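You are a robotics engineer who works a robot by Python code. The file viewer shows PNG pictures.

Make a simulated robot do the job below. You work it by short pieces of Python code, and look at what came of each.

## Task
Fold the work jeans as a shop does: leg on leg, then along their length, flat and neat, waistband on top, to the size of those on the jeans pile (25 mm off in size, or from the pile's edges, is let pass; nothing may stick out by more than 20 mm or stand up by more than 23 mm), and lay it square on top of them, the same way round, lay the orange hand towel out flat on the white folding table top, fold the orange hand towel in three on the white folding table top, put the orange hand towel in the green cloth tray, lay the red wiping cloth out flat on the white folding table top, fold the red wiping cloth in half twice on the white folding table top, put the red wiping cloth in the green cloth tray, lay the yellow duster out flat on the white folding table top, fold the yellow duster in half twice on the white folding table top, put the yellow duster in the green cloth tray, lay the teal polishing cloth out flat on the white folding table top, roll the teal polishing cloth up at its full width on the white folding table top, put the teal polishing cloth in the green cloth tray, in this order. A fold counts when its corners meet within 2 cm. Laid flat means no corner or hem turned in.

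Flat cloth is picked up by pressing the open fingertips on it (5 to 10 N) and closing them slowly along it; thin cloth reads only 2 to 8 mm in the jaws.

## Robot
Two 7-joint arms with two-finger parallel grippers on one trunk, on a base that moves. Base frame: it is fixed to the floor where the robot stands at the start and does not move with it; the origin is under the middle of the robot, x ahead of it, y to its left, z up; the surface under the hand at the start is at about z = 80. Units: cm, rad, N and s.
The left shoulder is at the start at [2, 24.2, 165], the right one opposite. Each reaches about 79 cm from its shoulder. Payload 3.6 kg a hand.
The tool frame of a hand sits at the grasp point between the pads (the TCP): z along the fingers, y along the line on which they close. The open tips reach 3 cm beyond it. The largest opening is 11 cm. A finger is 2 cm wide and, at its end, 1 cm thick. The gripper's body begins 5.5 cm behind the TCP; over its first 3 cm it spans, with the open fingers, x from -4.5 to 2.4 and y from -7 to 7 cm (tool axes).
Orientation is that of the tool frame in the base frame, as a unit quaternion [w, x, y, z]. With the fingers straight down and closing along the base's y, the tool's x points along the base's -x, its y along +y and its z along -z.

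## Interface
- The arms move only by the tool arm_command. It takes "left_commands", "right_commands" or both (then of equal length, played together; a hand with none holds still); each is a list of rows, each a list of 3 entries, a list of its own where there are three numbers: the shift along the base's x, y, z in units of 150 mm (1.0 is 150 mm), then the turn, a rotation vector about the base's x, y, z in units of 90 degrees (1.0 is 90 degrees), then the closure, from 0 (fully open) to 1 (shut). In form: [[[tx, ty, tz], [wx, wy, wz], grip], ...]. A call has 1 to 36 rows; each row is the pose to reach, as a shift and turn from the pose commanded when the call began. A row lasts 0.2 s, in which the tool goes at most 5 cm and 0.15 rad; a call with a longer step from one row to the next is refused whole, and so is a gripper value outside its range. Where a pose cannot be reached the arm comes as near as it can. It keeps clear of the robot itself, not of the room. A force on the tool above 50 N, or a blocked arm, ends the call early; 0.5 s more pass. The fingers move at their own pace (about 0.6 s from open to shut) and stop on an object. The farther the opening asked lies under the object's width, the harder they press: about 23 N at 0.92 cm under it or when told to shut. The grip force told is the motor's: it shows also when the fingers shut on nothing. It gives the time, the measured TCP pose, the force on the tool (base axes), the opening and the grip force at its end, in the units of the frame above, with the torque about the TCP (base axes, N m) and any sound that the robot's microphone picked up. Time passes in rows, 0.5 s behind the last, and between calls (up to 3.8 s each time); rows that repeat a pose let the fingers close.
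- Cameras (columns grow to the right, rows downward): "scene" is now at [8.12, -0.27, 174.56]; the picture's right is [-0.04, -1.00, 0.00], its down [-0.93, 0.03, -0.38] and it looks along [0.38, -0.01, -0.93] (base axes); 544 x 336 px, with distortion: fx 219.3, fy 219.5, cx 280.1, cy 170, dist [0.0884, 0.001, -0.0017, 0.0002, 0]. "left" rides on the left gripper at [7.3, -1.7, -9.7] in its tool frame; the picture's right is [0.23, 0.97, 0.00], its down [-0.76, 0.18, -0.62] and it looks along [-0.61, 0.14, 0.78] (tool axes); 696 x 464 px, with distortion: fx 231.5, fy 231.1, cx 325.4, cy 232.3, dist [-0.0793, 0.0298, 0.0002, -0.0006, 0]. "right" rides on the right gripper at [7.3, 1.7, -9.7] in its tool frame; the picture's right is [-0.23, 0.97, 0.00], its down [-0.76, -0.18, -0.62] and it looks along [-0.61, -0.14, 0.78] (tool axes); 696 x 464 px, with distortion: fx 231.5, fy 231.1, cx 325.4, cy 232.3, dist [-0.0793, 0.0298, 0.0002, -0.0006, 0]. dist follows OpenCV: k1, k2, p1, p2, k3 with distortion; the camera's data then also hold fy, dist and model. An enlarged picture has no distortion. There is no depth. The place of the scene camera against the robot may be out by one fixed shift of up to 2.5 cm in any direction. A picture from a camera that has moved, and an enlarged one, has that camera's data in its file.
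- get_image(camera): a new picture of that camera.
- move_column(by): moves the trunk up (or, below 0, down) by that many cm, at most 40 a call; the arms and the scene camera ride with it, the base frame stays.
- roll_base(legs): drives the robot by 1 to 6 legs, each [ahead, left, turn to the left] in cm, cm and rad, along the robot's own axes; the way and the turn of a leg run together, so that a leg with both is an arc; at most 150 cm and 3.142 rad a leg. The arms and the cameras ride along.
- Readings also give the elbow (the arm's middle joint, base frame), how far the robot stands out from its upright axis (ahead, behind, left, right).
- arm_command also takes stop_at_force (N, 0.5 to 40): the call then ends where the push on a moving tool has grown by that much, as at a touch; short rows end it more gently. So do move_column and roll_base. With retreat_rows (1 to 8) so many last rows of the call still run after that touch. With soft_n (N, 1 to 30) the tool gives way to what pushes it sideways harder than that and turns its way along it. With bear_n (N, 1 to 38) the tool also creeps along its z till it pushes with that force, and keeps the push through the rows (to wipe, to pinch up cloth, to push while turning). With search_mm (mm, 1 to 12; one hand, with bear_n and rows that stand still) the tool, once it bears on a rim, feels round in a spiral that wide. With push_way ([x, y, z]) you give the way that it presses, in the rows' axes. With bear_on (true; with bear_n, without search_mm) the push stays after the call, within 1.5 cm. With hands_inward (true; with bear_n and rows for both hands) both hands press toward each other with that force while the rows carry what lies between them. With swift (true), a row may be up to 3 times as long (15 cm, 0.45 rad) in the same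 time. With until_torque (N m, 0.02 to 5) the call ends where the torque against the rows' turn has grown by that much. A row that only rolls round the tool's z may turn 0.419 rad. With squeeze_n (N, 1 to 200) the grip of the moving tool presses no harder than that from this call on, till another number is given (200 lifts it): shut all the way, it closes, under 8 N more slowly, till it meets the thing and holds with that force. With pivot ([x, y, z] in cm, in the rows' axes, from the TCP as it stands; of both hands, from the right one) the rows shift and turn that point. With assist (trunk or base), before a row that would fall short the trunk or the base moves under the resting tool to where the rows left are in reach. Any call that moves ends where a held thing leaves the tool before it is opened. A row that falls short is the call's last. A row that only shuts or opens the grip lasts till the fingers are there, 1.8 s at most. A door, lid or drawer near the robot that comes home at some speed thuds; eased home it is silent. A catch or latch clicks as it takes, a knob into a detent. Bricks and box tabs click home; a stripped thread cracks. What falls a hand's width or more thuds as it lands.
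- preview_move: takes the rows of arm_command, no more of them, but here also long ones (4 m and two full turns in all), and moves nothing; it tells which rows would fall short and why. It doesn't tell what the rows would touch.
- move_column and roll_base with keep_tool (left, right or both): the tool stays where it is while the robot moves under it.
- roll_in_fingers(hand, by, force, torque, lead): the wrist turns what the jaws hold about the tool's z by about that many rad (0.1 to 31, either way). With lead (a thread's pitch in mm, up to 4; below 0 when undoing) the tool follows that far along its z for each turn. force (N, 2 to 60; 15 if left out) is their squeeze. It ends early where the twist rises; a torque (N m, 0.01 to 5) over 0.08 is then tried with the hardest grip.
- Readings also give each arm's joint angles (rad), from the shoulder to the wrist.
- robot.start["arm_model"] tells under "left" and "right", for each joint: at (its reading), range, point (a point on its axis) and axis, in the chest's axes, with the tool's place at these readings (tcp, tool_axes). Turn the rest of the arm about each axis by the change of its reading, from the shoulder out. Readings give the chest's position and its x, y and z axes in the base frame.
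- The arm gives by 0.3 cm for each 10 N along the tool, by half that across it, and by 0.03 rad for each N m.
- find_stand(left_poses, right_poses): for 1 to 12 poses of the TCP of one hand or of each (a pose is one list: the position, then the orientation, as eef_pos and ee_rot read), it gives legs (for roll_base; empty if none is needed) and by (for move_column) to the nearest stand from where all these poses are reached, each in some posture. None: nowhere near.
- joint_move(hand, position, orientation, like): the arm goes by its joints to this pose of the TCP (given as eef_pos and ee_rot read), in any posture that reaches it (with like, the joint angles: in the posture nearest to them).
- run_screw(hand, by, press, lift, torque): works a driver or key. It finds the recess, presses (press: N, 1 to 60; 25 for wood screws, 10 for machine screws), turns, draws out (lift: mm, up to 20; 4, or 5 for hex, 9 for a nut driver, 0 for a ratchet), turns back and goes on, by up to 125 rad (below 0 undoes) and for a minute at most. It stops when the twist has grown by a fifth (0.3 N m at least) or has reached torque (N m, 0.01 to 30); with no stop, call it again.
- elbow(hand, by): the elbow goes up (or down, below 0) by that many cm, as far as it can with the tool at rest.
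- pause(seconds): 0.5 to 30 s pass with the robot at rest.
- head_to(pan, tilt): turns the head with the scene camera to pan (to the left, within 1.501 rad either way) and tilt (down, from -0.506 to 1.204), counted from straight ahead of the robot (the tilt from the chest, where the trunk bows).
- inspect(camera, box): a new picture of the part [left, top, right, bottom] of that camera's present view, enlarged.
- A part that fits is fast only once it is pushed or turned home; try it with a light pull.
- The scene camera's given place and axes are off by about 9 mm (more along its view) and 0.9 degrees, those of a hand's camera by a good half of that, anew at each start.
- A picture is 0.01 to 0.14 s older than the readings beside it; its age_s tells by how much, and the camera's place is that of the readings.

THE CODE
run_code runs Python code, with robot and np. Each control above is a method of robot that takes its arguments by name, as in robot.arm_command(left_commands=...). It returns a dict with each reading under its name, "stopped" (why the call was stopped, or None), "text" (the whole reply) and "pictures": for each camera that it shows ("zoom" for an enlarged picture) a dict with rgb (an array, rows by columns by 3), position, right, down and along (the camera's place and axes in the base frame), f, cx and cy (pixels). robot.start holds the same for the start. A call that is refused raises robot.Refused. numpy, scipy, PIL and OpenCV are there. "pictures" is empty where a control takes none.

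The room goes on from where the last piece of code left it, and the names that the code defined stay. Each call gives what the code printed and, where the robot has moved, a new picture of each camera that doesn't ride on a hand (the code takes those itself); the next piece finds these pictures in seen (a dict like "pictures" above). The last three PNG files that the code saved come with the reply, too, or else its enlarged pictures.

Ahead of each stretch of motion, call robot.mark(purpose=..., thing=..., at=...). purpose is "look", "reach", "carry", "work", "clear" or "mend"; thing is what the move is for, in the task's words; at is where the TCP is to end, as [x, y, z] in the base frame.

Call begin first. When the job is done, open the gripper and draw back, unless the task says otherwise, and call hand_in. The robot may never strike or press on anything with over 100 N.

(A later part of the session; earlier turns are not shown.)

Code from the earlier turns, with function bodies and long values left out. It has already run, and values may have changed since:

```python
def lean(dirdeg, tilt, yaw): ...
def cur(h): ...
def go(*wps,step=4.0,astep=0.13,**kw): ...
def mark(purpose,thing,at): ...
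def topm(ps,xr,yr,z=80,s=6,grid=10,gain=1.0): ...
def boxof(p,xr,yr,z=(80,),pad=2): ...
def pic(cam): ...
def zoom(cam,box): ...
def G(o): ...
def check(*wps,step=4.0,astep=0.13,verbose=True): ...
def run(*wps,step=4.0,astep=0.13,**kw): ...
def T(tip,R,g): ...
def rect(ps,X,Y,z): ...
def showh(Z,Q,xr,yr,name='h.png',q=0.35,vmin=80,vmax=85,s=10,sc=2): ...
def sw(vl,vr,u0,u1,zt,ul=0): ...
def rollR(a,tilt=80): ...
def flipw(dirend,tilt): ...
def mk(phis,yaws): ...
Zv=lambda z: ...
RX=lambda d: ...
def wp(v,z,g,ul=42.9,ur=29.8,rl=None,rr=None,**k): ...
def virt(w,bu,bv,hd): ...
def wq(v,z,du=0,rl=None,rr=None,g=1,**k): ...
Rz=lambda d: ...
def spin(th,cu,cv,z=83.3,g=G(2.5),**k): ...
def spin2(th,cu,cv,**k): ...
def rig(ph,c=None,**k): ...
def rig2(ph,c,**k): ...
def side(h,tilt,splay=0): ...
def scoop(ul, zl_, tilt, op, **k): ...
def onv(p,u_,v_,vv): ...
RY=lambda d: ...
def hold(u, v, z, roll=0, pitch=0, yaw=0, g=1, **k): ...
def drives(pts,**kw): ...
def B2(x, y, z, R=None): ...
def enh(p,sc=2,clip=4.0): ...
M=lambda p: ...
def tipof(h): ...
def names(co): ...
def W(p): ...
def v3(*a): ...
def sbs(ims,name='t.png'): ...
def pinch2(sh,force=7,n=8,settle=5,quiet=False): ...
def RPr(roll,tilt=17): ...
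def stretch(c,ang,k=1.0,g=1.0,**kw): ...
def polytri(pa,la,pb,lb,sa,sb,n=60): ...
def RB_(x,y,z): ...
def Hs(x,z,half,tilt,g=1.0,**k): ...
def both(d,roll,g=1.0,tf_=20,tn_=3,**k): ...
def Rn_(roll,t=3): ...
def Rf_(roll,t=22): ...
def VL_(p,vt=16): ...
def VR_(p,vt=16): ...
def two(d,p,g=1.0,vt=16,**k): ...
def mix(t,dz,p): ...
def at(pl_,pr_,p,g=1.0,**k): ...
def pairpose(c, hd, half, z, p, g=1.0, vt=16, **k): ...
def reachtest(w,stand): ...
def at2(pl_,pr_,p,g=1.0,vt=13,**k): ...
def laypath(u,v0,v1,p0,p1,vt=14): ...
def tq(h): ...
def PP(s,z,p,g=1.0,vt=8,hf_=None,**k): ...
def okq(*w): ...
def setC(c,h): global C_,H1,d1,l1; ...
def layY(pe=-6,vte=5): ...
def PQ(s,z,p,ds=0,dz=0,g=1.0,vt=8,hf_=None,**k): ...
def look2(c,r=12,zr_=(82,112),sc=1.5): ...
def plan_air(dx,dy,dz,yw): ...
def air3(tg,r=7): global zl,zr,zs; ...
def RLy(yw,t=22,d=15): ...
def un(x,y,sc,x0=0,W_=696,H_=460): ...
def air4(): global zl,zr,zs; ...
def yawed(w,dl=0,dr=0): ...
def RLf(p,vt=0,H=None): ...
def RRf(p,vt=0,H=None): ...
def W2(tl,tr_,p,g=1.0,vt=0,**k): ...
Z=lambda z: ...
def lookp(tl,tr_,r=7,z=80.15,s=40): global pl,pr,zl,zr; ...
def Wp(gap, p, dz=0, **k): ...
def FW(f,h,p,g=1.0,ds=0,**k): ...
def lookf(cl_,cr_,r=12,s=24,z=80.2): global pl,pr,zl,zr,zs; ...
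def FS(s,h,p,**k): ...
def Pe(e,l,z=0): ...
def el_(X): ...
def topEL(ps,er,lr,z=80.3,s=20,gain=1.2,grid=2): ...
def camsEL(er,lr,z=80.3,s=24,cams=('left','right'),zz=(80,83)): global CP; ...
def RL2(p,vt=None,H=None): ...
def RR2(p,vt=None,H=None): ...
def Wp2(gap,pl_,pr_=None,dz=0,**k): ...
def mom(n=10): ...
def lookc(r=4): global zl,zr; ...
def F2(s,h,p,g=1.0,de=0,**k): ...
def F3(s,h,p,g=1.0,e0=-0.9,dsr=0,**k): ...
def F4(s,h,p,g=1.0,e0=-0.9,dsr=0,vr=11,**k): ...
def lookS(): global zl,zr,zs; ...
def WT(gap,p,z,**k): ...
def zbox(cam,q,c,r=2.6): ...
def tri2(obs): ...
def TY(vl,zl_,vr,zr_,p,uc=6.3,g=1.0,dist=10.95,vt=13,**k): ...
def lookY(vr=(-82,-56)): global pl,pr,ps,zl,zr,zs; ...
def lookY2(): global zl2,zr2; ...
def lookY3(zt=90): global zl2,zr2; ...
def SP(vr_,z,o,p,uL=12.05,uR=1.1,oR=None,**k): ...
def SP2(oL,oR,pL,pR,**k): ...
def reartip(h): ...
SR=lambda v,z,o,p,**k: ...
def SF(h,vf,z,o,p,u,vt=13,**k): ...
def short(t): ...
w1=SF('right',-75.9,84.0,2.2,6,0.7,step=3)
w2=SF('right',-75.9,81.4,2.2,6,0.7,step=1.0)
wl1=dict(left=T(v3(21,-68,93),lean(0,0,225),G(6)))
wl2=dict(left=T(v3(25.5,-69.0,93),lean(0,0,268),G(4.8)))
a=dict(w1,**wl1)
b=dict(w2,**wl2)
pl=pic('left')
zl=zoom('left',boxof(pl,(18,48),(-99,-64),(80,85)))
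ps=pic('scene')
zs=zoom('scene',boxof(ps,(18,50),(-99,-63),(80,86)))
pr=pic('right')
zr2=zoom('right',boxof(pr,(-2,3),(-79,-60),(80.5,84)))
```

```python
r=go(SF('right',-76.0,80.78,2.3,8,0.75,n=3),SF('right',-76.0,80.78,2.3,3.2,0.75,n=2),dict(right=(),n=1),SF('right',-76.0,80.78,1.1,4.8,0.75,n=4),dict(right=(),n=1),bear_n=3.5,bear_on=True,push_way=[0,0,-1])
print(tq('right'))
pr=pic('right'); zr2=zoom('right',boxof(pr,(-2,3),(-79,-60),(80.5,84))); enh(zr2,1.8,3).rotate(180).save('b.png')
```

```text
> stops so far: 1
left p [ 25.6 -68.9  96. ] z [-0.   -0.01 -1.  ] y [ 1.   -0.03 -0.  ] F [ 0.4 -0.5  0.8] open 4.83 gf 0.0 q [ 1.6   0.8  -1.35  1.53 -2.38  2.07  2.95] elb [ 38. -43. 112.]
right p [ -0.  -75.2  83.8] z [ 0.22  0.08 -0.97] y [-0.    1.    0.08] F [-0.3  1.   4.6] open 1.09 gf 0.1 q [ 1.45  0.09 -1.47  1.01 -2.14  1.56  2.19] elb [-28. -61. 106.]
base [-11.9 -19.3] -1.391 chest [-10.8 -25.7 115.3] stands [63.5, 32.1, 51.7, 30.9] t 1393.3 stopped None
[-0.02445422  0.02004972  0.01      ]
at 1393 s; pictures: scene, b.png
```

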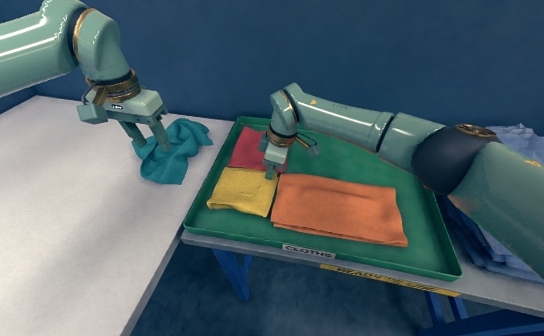

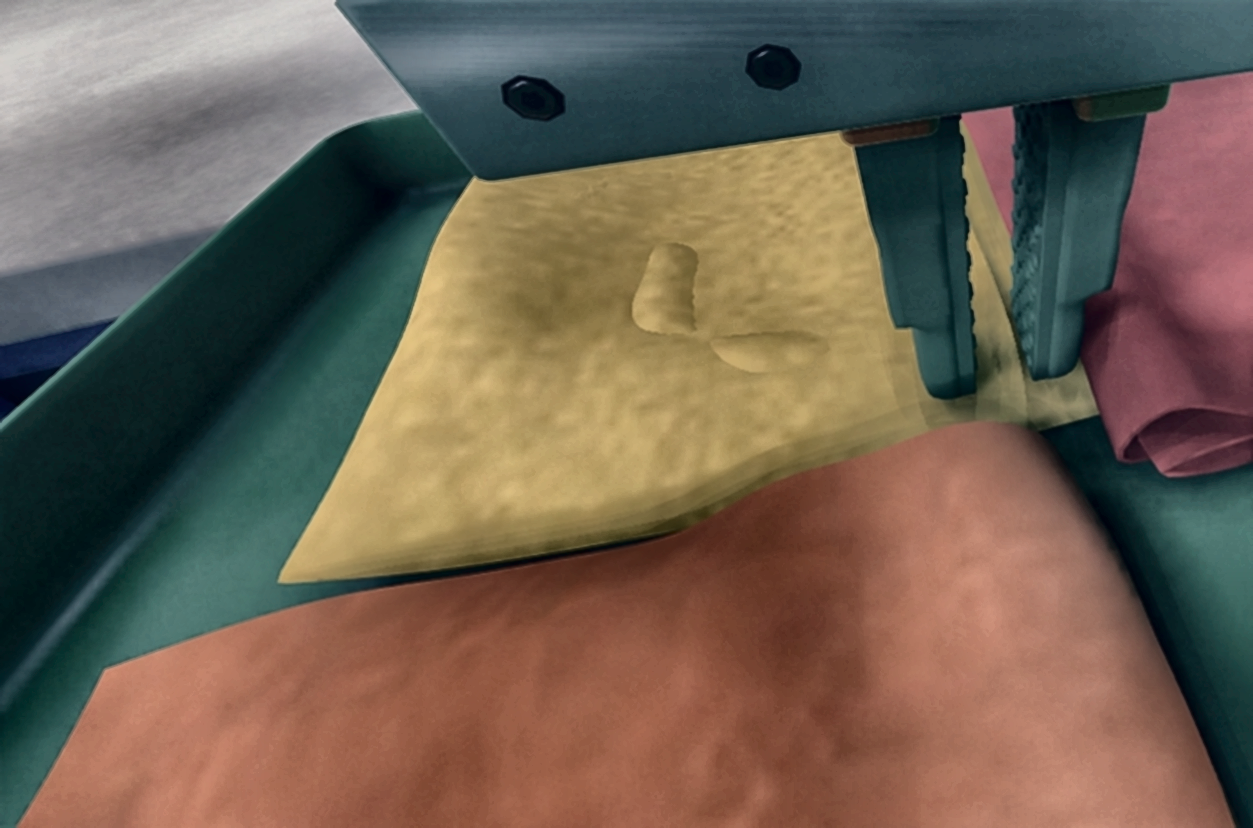

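```python
p0,R0=cur('right'); mark('clear','yellow duster',p0+v3(1,2,12))
run(dict(right=(p0+Z(2.5),R0,None),step=0.9),dict(right=T(v3(3,-73,93),Rz(-90)*lean(90,10,90),G(4.8))))
pr=pic('right'); ps=pic('scene'); vr=(-80,-56)
zs=zoom('scene',boxof(ps,(-6,18),vr,(80,85))); zr=zoom('right',boxof(pr,(-4,16),vr,(80,85)))
sbs([topm([pr,zr],(-6,18),vr,81,28,2,1.3),topm([ps,zs],(-6,18),vr,81,28,2,1.3)],'a.png'); sbs([enh(zr,1.3,3).rotate(180),enh(zs,1.6,3)],'b.png')
```

```text
> stops so far: 1
left p [ 25.6 -68.9  96. ] z [-0.   -0.01 -1.  ] y [ 1.   -0.03 -0.  ] F [ 0.7 -0.3  0.3] open 4.83 gf 0.1 q [ 1.6   0.8  -1.35  1.53 -2.38  2.07  2.95] elb [ 38. -43. 112.]
right p [  2.6 -73.   95.8] z [ 0.17  0.   -0.99] y [0. 1. 0.] F [-0.2 -0.8 -0.2] open 4.78 gf 0.0 q [ 1.69  0.07 -1.48  1.19 -2.16  1.76  2.33] elb [-27. -63. 113.]
base [-11.9 -19.3] -1.391 chest [-10.7 -25.7 115.3] stands [61.3, 32.1, 51.7, 30.3] t 1394.9 stopped None
at 1395 s; pictures: scene, a.png, b.png
```

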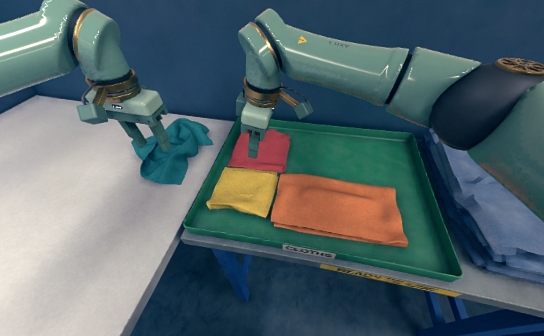

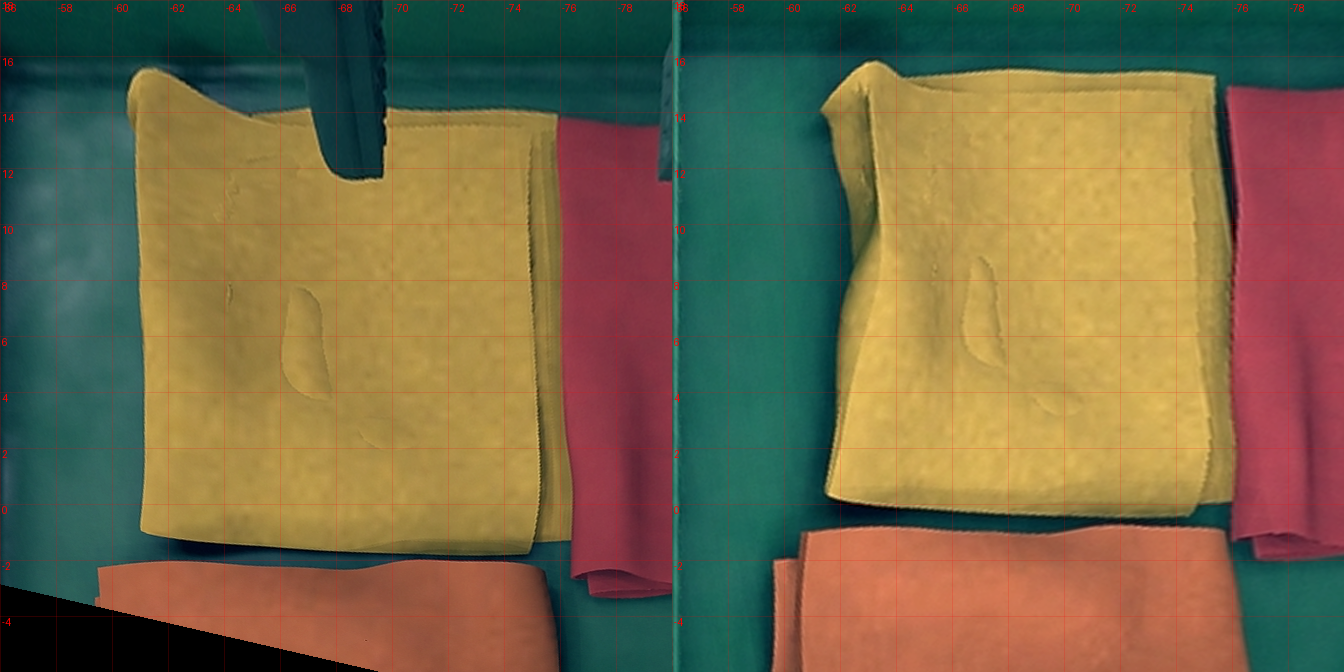

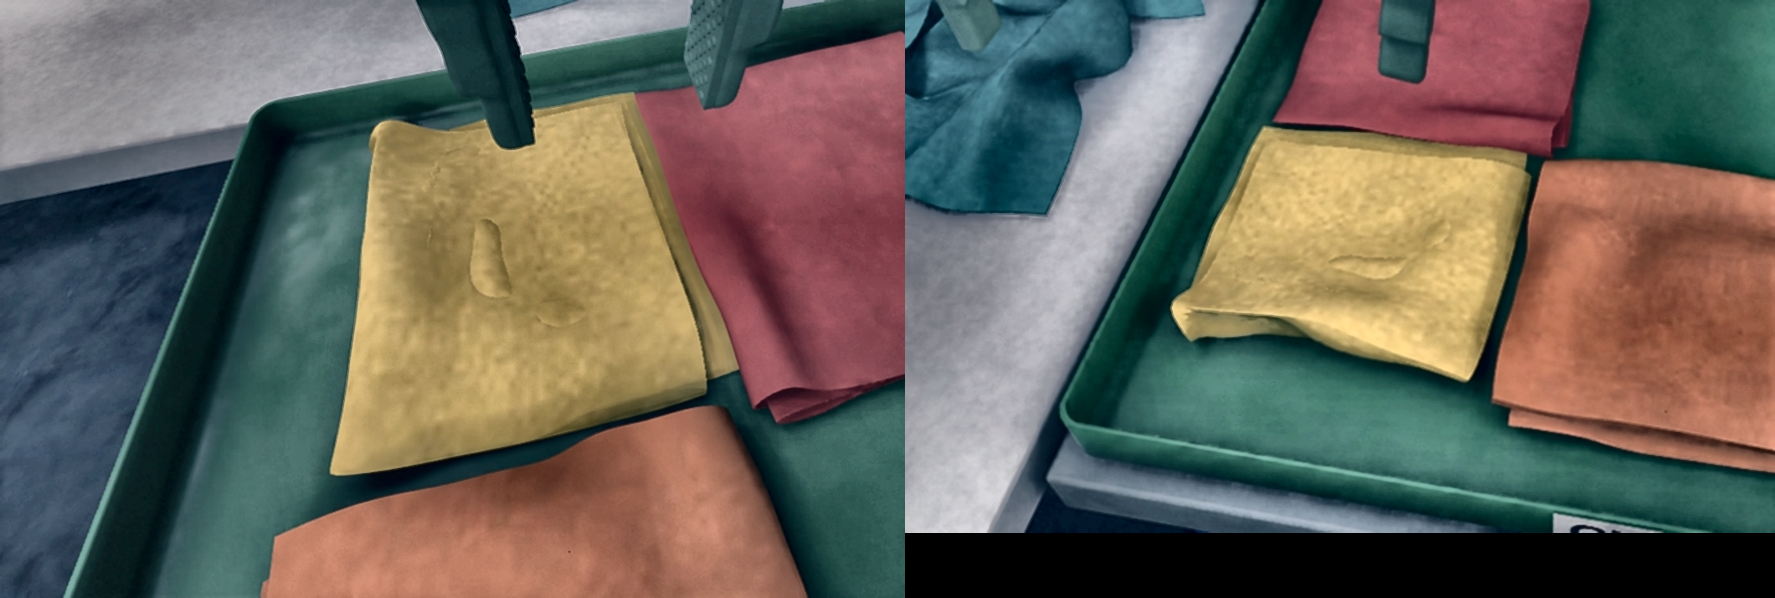

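```python
RA=lean(0,0,268); yA=RA.apply([0,1,0]); print(yA)
outA=v3(23.8,-70.0,0)   # inner face of the outer finger
cA=outA+2.2*yA
w=dict(left=T(cA+Z(81.0),RA,G(4.4)),step=2.5)
mark('reach','teal polishing cloth',w['left'][0])
print(check(w))
run(dict(left=T(cA+Z(83.5),RA,G(4.4)),step=3),dict(w,step=1.0))
pl=pic('left'); zl=zoom('left',boxof(pl,(21,32),(-76,-66),(80,82))); enh(zl,1.6,3).rotate(180).save('c.png')
```

```text
[ 0.99939083 -0.0348995   0.        ]
True
  > stops so far: 1
left p [ 25.8 -70.1  83.9] z [ 0.  0. -1.] y [ 1.   -0.04  0.  ] F [-0.8 -0.1 -0.6] open 4.37 gf 0.0 q [ 1.36  0.72 -1.32  1.39 -2.42  1.81  2.99] elb [ 36. -43. 106.]
right p [  2.6 -73.   95.9] z [ 0.17  0.   -0.98] y [-0.  1.  0.] F [-0.4 -0.5  0.7] open 4.78 gf 0.1 q [ 1.69  0.07 -1.48  1.19 -2.16  1.76  2.33] elb [-27. -63. 113.]
base [-11.9 -19.3] -1.391 chest [-10.7 -25.6 115.2] stands [61.6, 32.1, 49.9, 30.3] t 1396.9 stopped None
at 1397 s; pictures: scene, c.png
```

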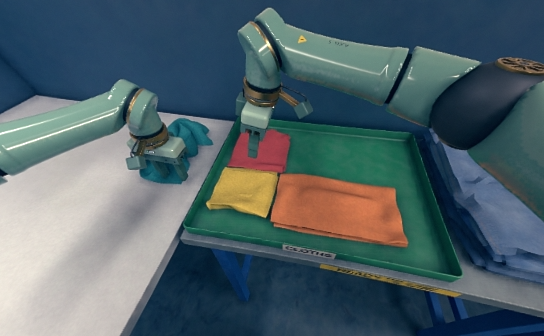

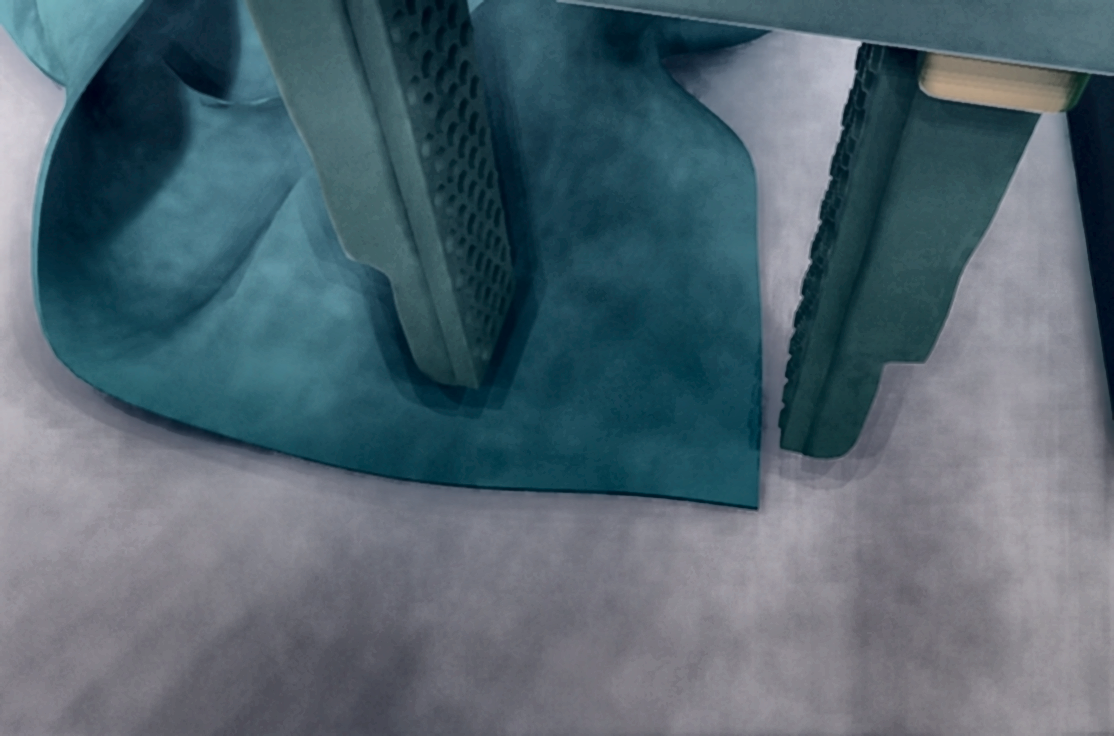

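```python
RA=lean(0,0,266.5); yA=RA.apply([0,1,0]); innerA=tipof('left')+2.2*yA
def WA(gap,z,**k): return dict(left=T(v3(*(innerA-yA*gap/2)[:2],z),RA,G(gap) if gap>0 else 1.0),**k)
run(WA(4.4,80.35,step=0.5))
r=go(WA(4.4,80.3,n=4),WA(2.0,80.3,n=6),bear_n=7,bear_on=True)
print(tq('left'),tipof('left'))
pl=pic('left'); zl=zoom('left',boxof(pl,(21,32),(-76,-66),(80,82))); enh(zl,1.6,3).rotate(180).save('c.png')
```

```text
> stops so far: 1
left p [ 26.  -70.   83.4] z [-0.  0. -1.] y [ 1.   -0.07 -0.  ] F [ 0.1 -0.1 -0.3] open 4.37 gf 0.1 q [ 1.35  0.72 -1.33  1.38 -2.42  1.79  2.96] elb [ 36. -43. 106.]
right p [  2.6 -73.   95.9] z [ 0.17  0.   -0.98] y [-0.  1.  0.] F [ 0.6 -0.3  0.5] open 4.78 gf 0.0 q [ 1.69  0.07 -1.48  1.19 -2.16  1.76  2.33] elb [-27. -63. 113.]
base [-11.9 -19.3] -1.391 chest [-10.7 -25.6 115.2] stands [61.6, 32.1, 49.8, 30.3] t 1397.8 stopped None
  > stops so far: 1
left p [ 26.9 -70.2  83.2] z [ 0.  0. -1.] y [ 1.   -0.06  0.  ] F [-1.8  1.   5.3] open 2.02 gf 0.1 q [ 1.35  0.72 -1.32  1.35 -2.42  1.78  2.95] elb [ 36. -43. 106.]
right p [  2.5 -72.9  95.9] z [ 0.17  0.   -0.98] y [-0.  1.  0.] F [ 0.8 -0.4  0.3] open 4.78 gf 0.0 q [ 1.69  0.07 -1.48  1.19 -2.16  1.76  2.33] elb [-27. -63. 113.]
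base [-11.9 -19.3] -1.391 chest [-10.7 -25.6 115.2] stands [61.9, 32.1, 49.9, 30.4] t 1400.1 stopped None
[ 0.0747299  -0.02855594  0.01      ] [ 26.92789245 -70.20028846  80.20002998]
at 1400 s; pictures: scene, c.png
```

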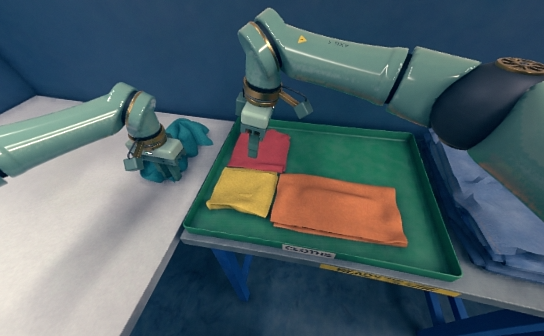

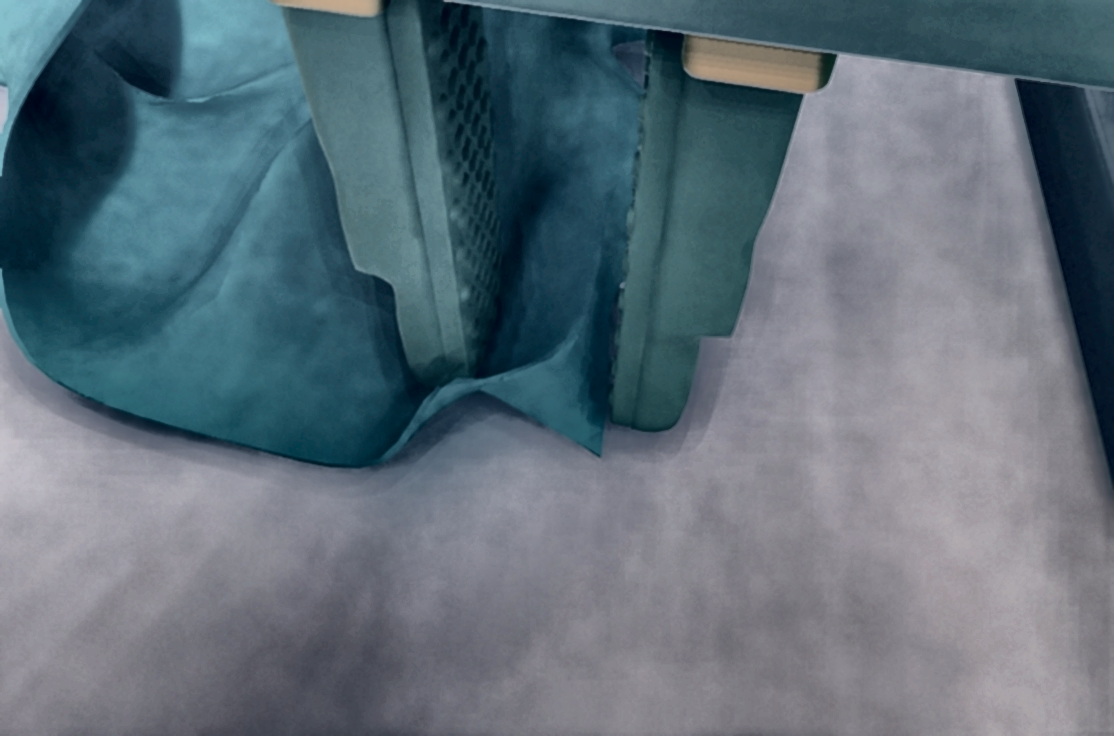

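```python
r=go(WA(0.6,80.2,n=4),WA(0,80.2,n=2),dict(left=(),n=2),bear_n=7)
p0=tipof('left')
mark('work','teal polishing cloth',p0+v3(0,2,8))
run(dict(left=T(p0+v3(0,1.5,4),RA,1.0),step=1.5))
pl=pic('left'); zl=zoom('left',boxof(pl,(20,34),(-80,-64),(80,86))); enh(zl,1.6,3).rotate(180).save('c.png')
```

```text
> stops so far: 1
left p [ 28.  -70.3  83.2] z [-0.01 -0.   -1.  ] y [ 1.   -0.06 -0.  ] F [-1.   0.5  6.6] open 0.25 gf 16.1 q [ 1.35  0.74 -1.32  1.33 -2.4   1.77  2.92] elb [ 36. -42. 106.]
right p [  2.5 -73.1  95.9] z [ 0.17  0.   -0.98] y [-0.  1.  0.] F [ 0.2 -0.3 -0.7] open 4.78 gf 0.1 q [ 1.69  0.07 -1.48  1.19 -2.16  1.76  2.33] elb [-27. -63. 113.]
base [-11.9 -19.3] -1.391 chest [-10.8 -25.7 115.2] stands [62.1, 32.1, 50.2, 30.4] t 1401.9 stopped None
  > stops so far: 1
left p [ 27.9 -68.7  87. ] z [ 0. -0. -1.] y [ 1.   -0.06  0.  ] F [-0.6 -0.4  1.1] open 0.25 gf 16.2 q [ 1.4   0.82 -1.32  1.47 -2.4   1.86  2.94] elb [ 38. -42. 108.]
right p [  2.5 -73.1  95.9] z [ 0.17  0.   -0.98] y [-0.  1.  0.] F [-0.1 -0.5  0.2] open 4.78 gf 0.0 q [ 1.69  0.07 -1.48  1.19 -2.16  1.76  2.33] elb [-27. -63. 113.]
base [-11.9 -19.3] -1.391 chest [-10.8 -25.6 115.3] stands [61.3, 32.1, 52.1, 30.3] t 1402.9 stopped None
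at 1403 s; pictures: scene, c.png
```

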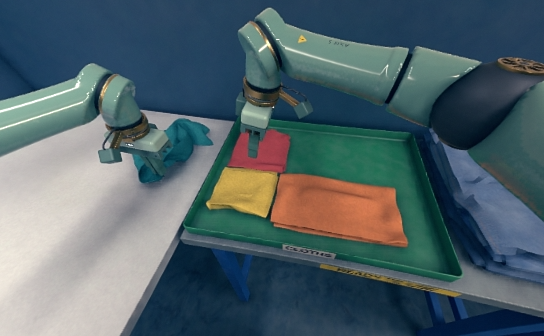

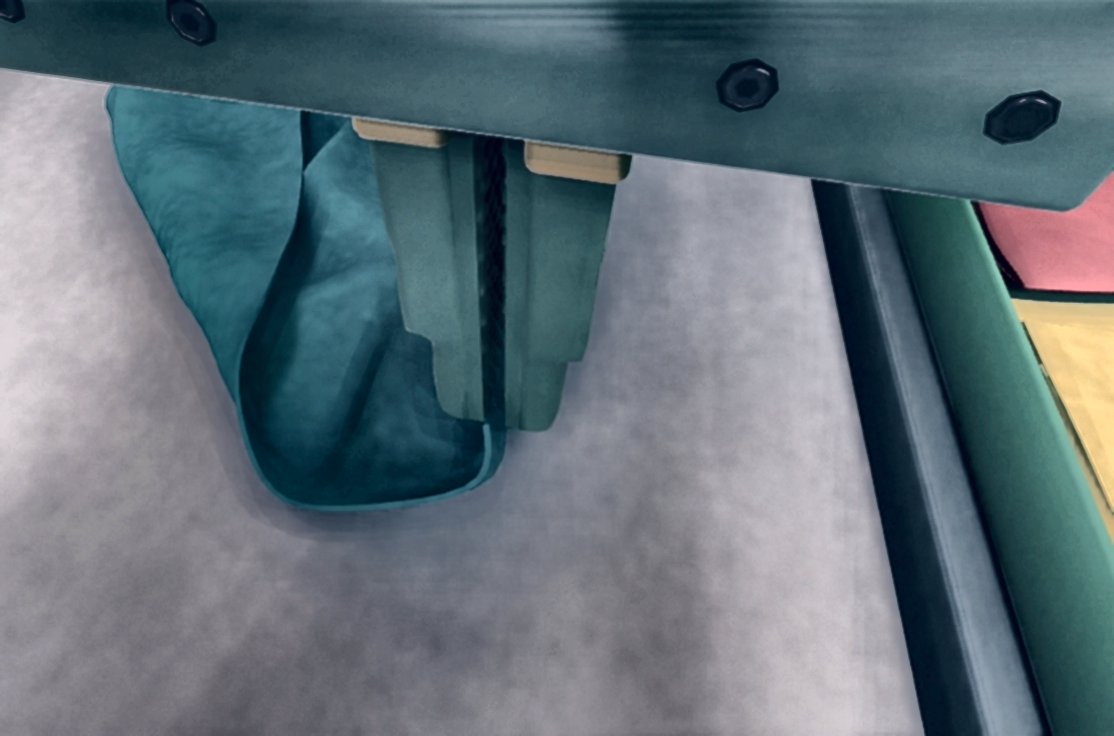

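```python
w1=dict(left=T(v3(28,-58,85),lean(0,0,255),1.0),step=2.5); w2=dict(left=T(v3(29,-48,85),lean(0,0,250),1.0),step=2.5)
print(check(w1,w2))
mark('work','teal polishing cloth',w2['left'][0])
run(w1,w2)
def lookT(ur=(16,56),vr=(-100,-40),s=16,z=80.5):
    global ps,zs,pl,pr
    ps=pic('scene'); zs=zoom('scene',boxof(ps,ur,vr,(80,86))); enh(zs,2.4,3).save('b.png'); topm([ps,zs],ur,vr,z,s,2,1.8).save('a.png')
lookT()
```

```text
True
  > stops so far: 1
left p [ 29.1 -47.8  87.7] z [ 0.  0. -1.] y [ 0.94 -0.34  0.  ] F [-0.4 -1.   0.3] open 0.25 gf 16.1 q [ 1.18  1.43 -1.28  2.29 -2.33  1.71  2.95] elb [ 45. -24. 112.]
right p [  2.5 -73.1  95.9] z [ 0.17  0.   -0.98] y [-0.  1.  0.] F [ 0.8  1.1 -0.8] open 4.78 gf 0.1 q [ 1.69  0.07 -1.48  1.19 -2.16  1.76  2.33] elb [-27. -63. 113.]
base [-11.9 -19.3] -1.391 chest [-10.7 -25.6 115.4] stands [61.3, 32.1, 61.5, 30.3] t 1405.4 stopped None
at 1406 s; pictures: scene, b.png, a.png
```

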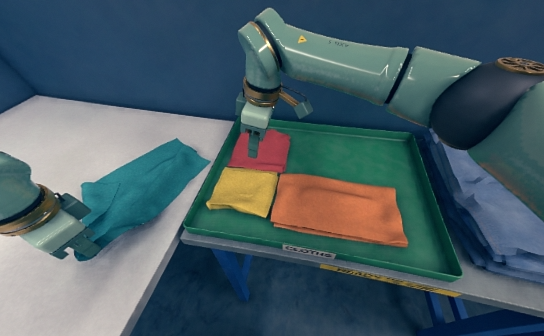

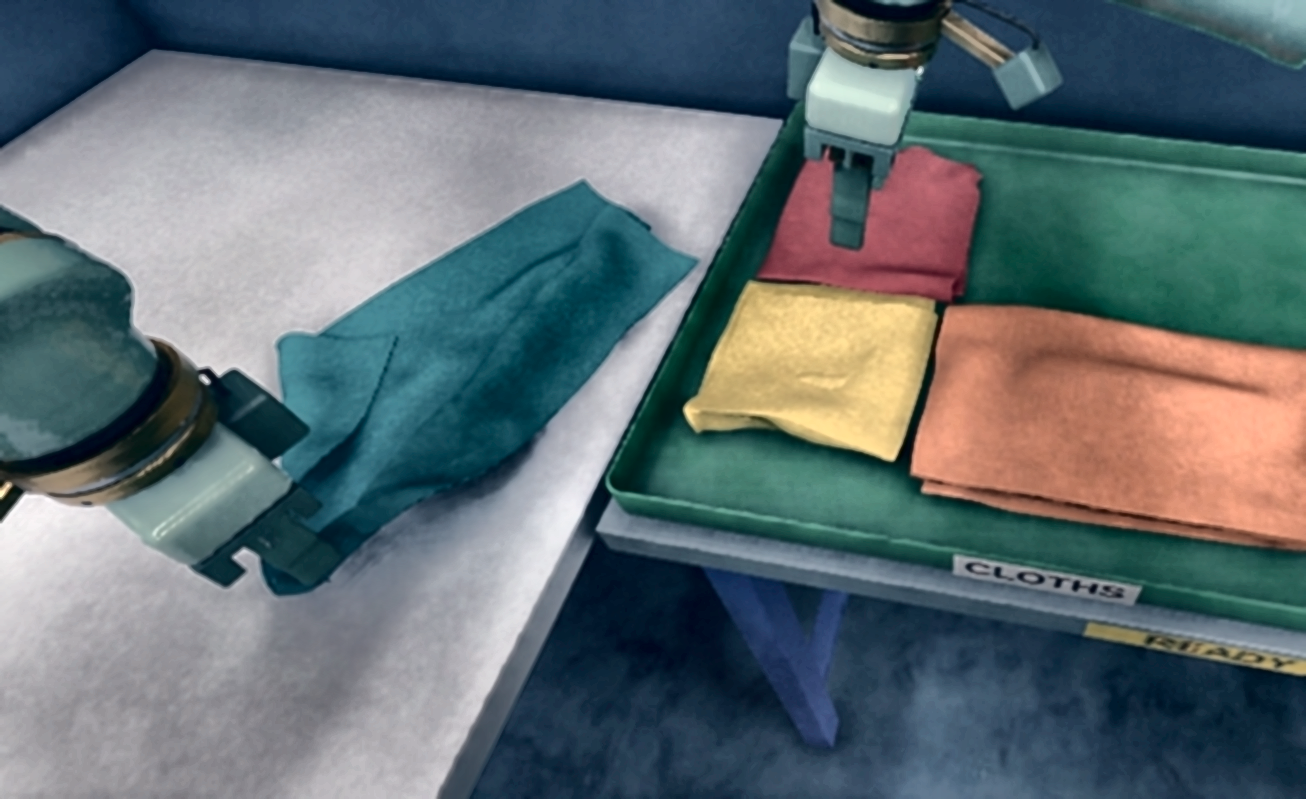

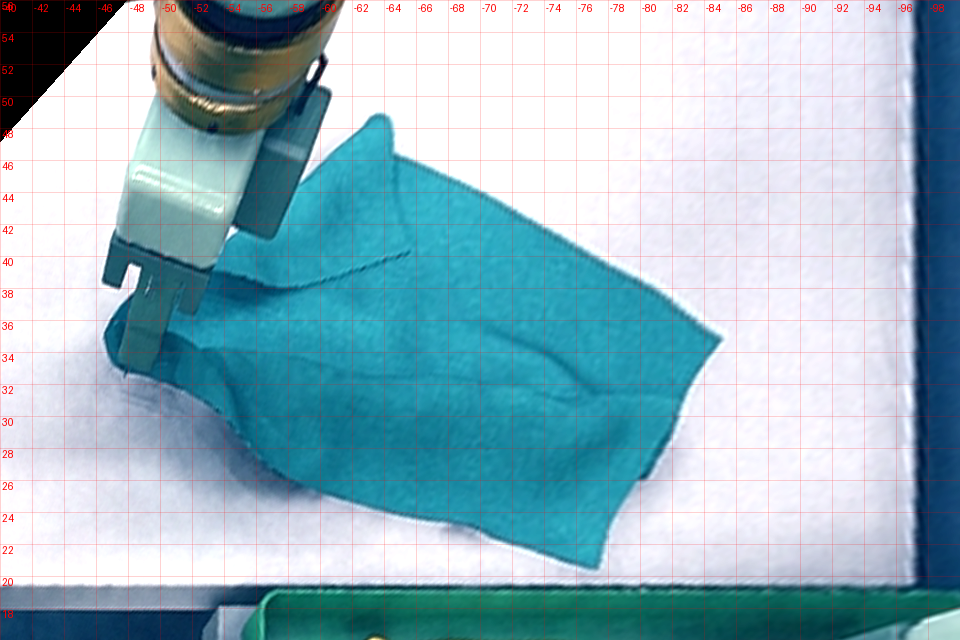

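```python
mark('carry','teal polishing cloth',v3(42,6,88))
r=drives([(-7.5,-15.5,-50),(-4,-13,-22)])
print(tipof('left'),tipof('right'))
lookT((16,60),(-40,16))
```

```text
left p [41.8  6.9 87.8] z [-0.    0.01 -1.  ] y [0.79 0.62 0.  ] F [-0.3  0.3  0.4] open 0.25 gf 16.0 q [ 1.18  1.43 -1.28  2.28 -2.33  1.71  2.95] elb [ 30.  33. 112.]
right p [ 49.3 -28.9  95.7] z [ 0.09  0.15 -0.98] y [-0.85  0.53  0.01] F [0.2 0.3 0.3] open 4.78 gf 0.0 q [ 1.69  0.07 -1.48  1.19 -2.16  1.76  2.33] elb [ 25. -49. 113.]
base [ -3.6 -12.7] -0.367 chest [  2.  -15.3 115.3] stands [61.3, 29.3, 61.5, 30.3] t 1409.3 stopped None
[41.83526531  6.88526611 84.800048  ] [ 49.60342698 -28.48400176  92.73628441]
at 1409 s; pictures: scene, b.png, a.png
```

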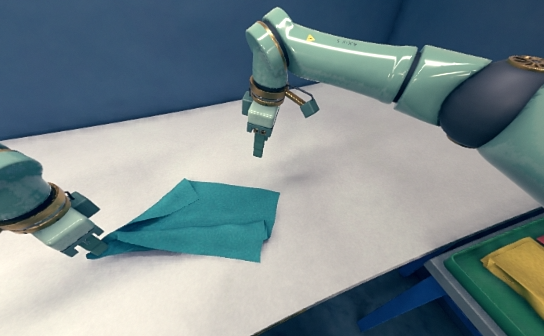

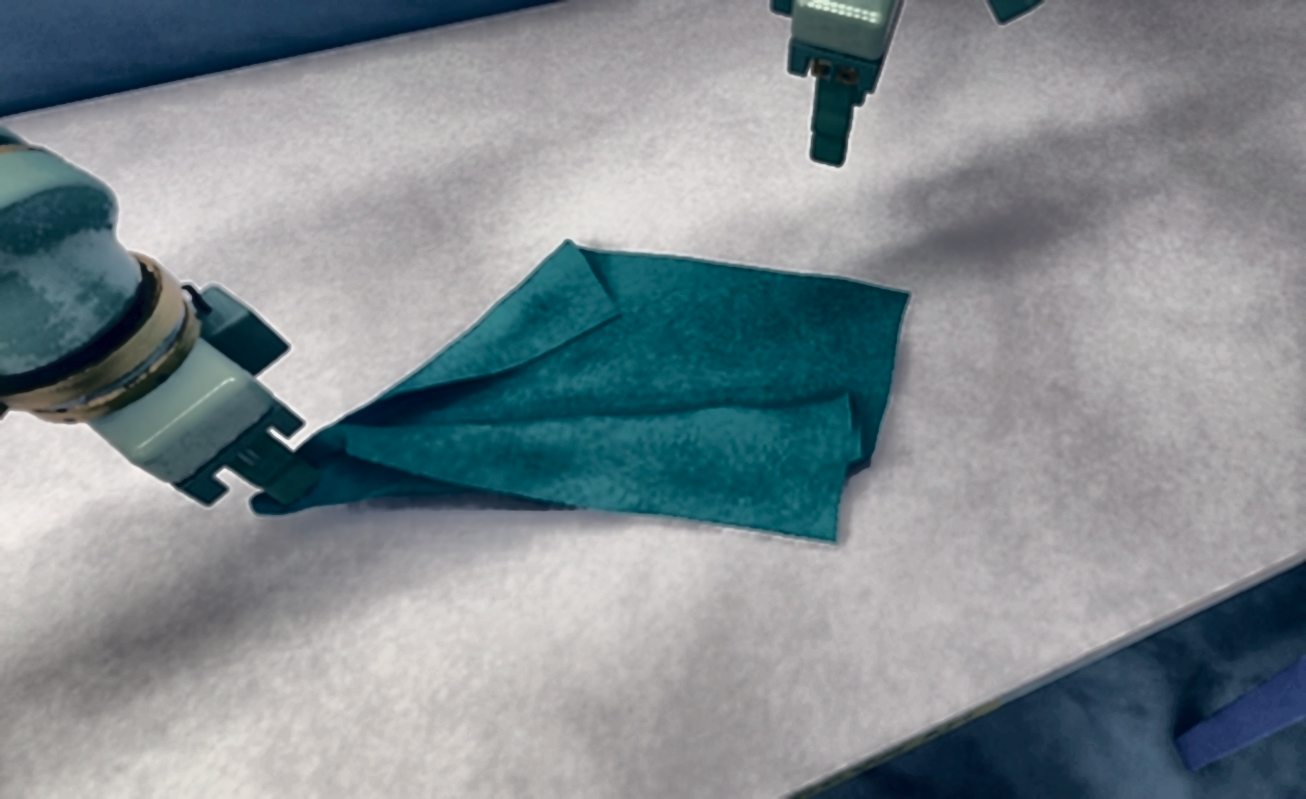

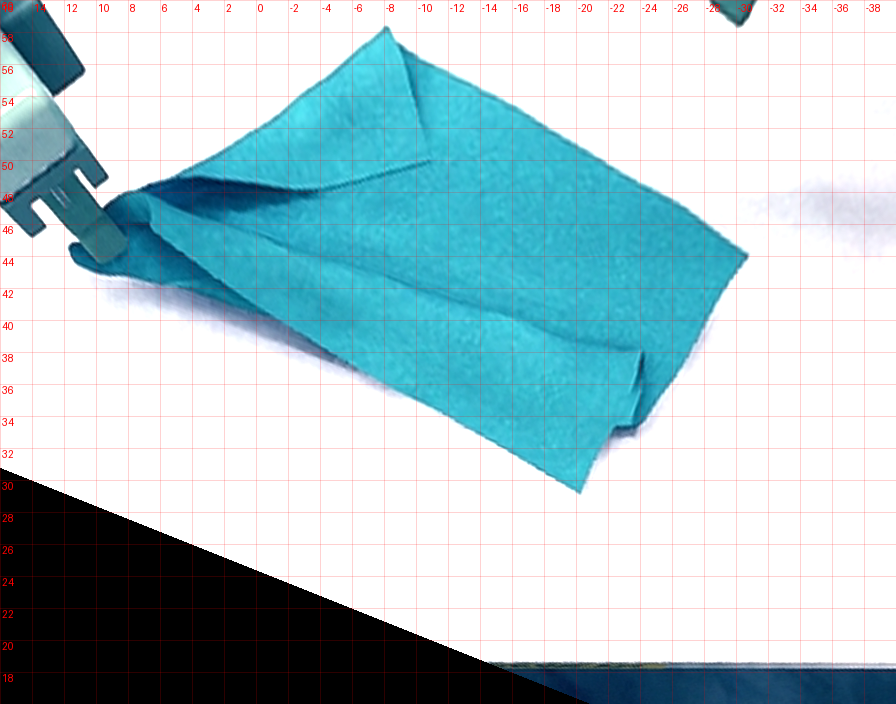

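```python
HB=-29.5; dB=v3(np.cos(np.radians(HB)),np.sin(np.radians(HB)),0); lB=v3(-dB[1],dB[0],0); B0=v3(29.0,-20.4,0)
RB2=lean(0,0,90+HB); cB=B0+1.9*lB+(1.7-0.3)*dB
w1=dict(right=T(cB+Z(86),RB2,G(3.4)))
print(check(w1,dict(right=T(cB+Z(80.2),RB2,G(3.4)))))
mark('reach','teal polishing cloth',cB+Z(83.3))
run(w1)
pr=pic('right'); zr=zoom('right',boxof(pr,(25,40),(-27,-12),(80,82))); enh(zr,1.5,3).rotate(180).save('b.png'); topm([pr,zr],(24,42),(-28,-10),80.25,40,1,1.8).save('a.png')
```

```text
True
  > stops so far: 1
left p [41.7  6.9 87.8] z [-0.    0.01 -1.  ] y [0.79 0.62 0.  ] F [-0.5  0.1 -0.6] open 0.25 gf 16.0 q [ 1.18  1.43 -1.28  2.28 -2.33  1.71  2.95] elb [ 30.  33. 112.]
right p [ 31.2 -19.3  89.3] z [ 0. -0. -1.] y [-0.87  0.49 -0.01] F [ 1.3 -1.   0.8] open 3.35 gf 0.0 q [ 1.58  0.01 -1.64  1.82 -2.37  1.89  2.92] elb [ 25. -47. 109.]
base [ -3.6 -12.7] -0.369 chest [  2.  -15.3 115.3] stands [45.6, 29.3, 61.4, 29.7] t 1410.9 stopped None
at 1411 s; pictures: scene, b.png, a.png
```

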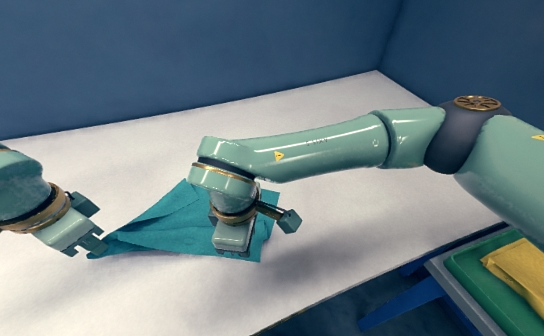

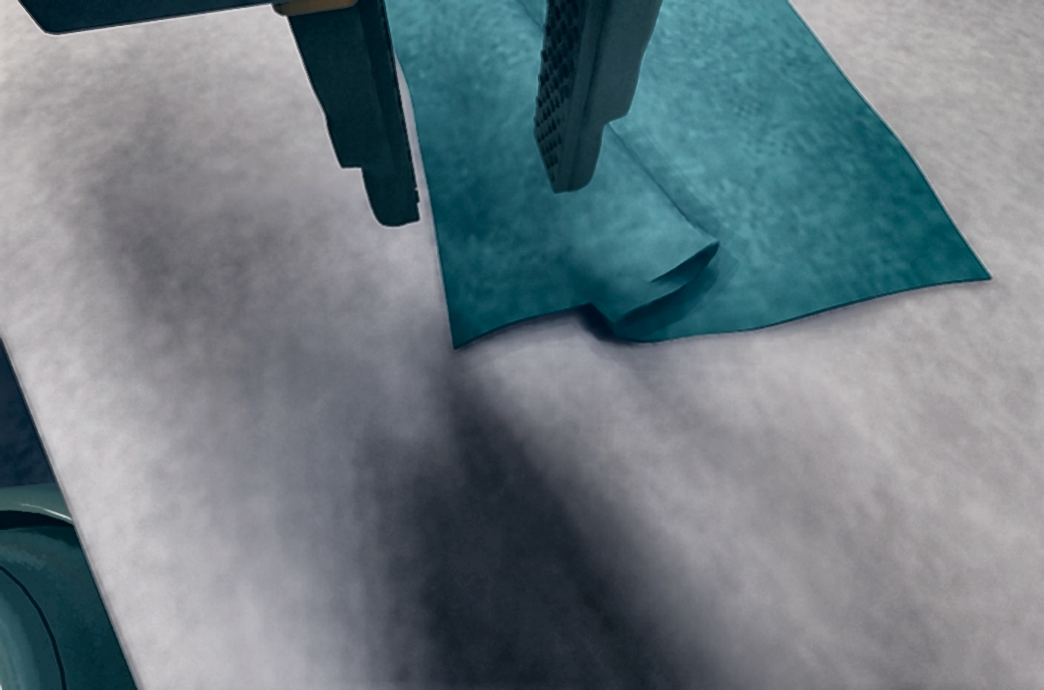

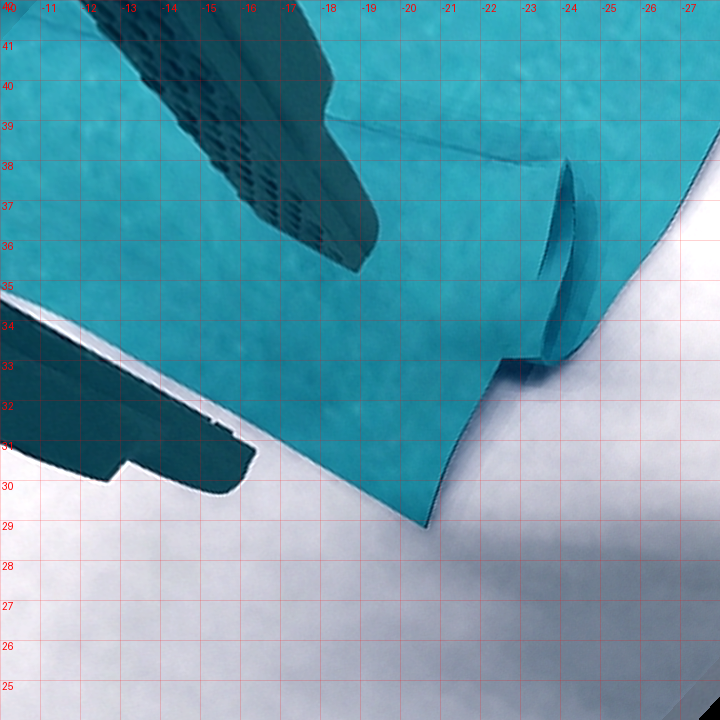

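```python
B0=v3(28.8,-20.6,0); innerB=B0+1.85*lB+(3.4-0.35)*dB
def WB(gap,z,**k): return dict(right=T(v3(*(innerB-dB*gap/2)[:2],z),RB2,G(gap) if gap>0 else 1.0),**k)
run(WB(3.4,82,step=2.5),WB(3.4,80.4,step=0.6))
r=go(WB(3.4,80.3,n=4),WB(1.6,80.3,n=5),bear_n=7,bear_on=True)
print(tq('right'),tipof('right'))
pr=pic('right'); zr=zoom('right',boxof(pr,(27,36),(-24,-15),(80,82))); enh(zr,1.5,3).rotate(180).save('b.png')
```

```text
> stops so far: 1
left p [41.7  6.9 87.8] z [-0.    0.01 -1.  ] y [0.79 0.62 0.  ] F [-0.1 -0.5 -0.5] open 0.25 gf 15.6 q [ 1.18  1.43 -1.28  2.28 -2.33  1.71  2.95] elb [ 30.  33. 112.]
right p [ 30.7 -19.7  83.3] z [-0.01 -0.   -1.  ] y [-0.87  0.49  0.01] F [-0.5 -0.5  1.6] open 3.35 gf 0.4 q [ 1.46  0.03 -1.71  1.78 -2.44  1.8   2.94] elb [ 23. -48. 105.]
base [ -3.6 -12.7] -0.369 chest [  2.  -15.3 115.3] stands [44.9, 29.3, 61.4, 29.9] t 1412.5 stopped None
  > stops so far: 1
left p [41.7  6.9 87.8] z [ 0.  0. -1.] y [0.79 0.62 0.  ] F [-1.1 -0.1 -0.4] open 0.25 gf 16.1 q [ 1.18  1.43 -1.28  2.28 -2.33  1.71  2.95] elb [ 30.  33. 112.]
right p [ 31.7 -20.1  83.2] z [ 0.  0. -1.] y [-0.87  0.49 -0.  ] F [-2.   0.7  6.5] open 1.52 gf 0.3 q [ 1.46  0.04 -1.71  1.76 -2.44  1.78  2.91] elb [ 24. -48. 106.]
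base [ -3.6 -12.7] -0.369 chest [  1.9 -15.2 115.3] stands [44.8, 29.3, 61.4, 30.0] t 1414.6 stopped None
[-0.0351627 -0.007974  -0.02     ] [ 31.75582963 -20.1032423   80.23006003]
at 1415 s; pictures: scene, b.png
```

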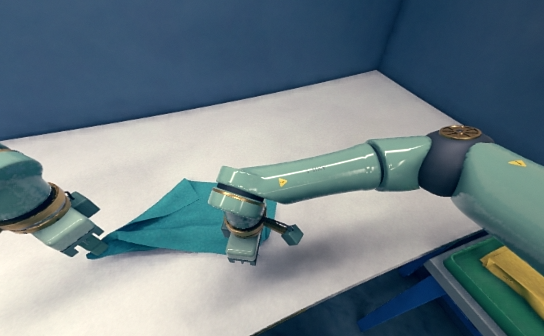

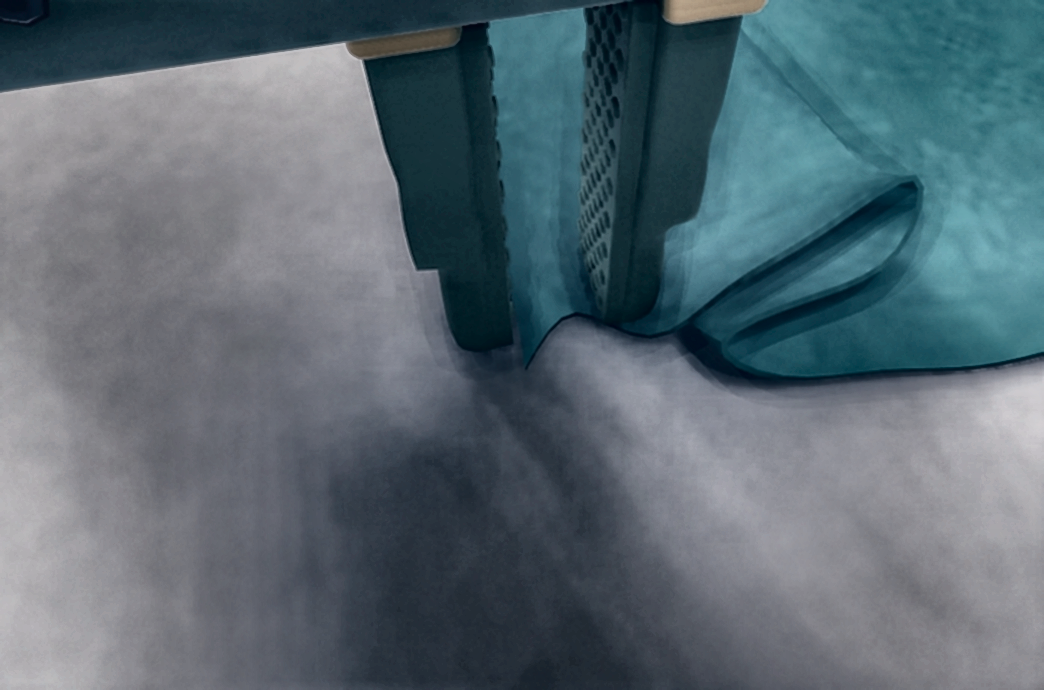

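```python
r=go(WB(1.6,80.22,n=2),WB(0.5,80.2,n=3),WB(0,80.2,n=2),dict(right=(),n=2),bear_n=9)
p0=tipof('right')
run(dict(right=T(p0+Z(4)+0.7*lB,RB2,1.0),step=1.5))
pr=pic('right'); zr=zoom('right',boxof(pr,(28,36),(-23,-16),(82,86))); pl=pic('left'); tl=tipof('left'); zl=zoom('left',boxof(pl,(tl[0]-4,tl[0]+4),(tl[1]-4,tl[1]+4),(82,86)))
sbs([enh(zl,1.3,3).rotate(180),enh(zr,1.3,3).rotate(180)],'b.png')
ps=pic('scene'); sbs([enh(zoom('scene',[65,215,135,270]),1.6,3),enh(zoom('scene',[205,210,285,275]),1.6,3)],'c.png')
```

```text
> stops so far: 1
left p [41.7  6.9 87.8] z [ 0.  0. -1.] y [0.79 0.62 0.  ] F [ 0.8 -0.1  1.2] open 0.25 gf 15.8 q [ 1.18  1.43 -1.28  2.28 -2.33  1.71  2.95] elb [ 30.  33. 112.]
right p [ 32.2 -20.4  83.2] z [-0.  0. -1.] y [-0.87  0.5   0.01] F [-1.7  1.4  8.5] open 0.0 gf 16.0 q [ 1.46  0.04 -1.7   1.73 -2.42  1.78  2.89] elb [ 23. -48. 106.]
base [ -3.6 -12.7] -0.369 chest [  1.9 -15.2 115.3] stands [45.1, 29.3, 61.4, 30.0] t 1416.6 stopped None
  > stops so far: 1
left p [41.7  6.9 87.8] z [-0.    0.01 -1.  ] y [0.79 0.62 0.  ] F [ 0.   0.9 -0.5] open 0.25 gf 15.8 q [ 1.19  1.43 -1.28  2.28 -2.33  1.71  2.95] elb [ 30.  33. 112.]
right p [ 32.6 -20.   86.8] z [ 0. -0. -1.] y [-0.87  0.5  -0.  ] F [ 0.2 -0.5 -0.1] open 0.0 gf 16.3 q [ 1.54  0.02 -1.66  1.75 -2.38  1.84  2.88] elb [ 24. -48. 108.]
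base [ -3.6 -12.7] -0.369 chest [  2.  -15.2 115.3] stands [45.6, 29.3, 61.4, 29.7] t 1417.6 stopped None
at 1418 s; pictures: scene, b.png, c.png
```

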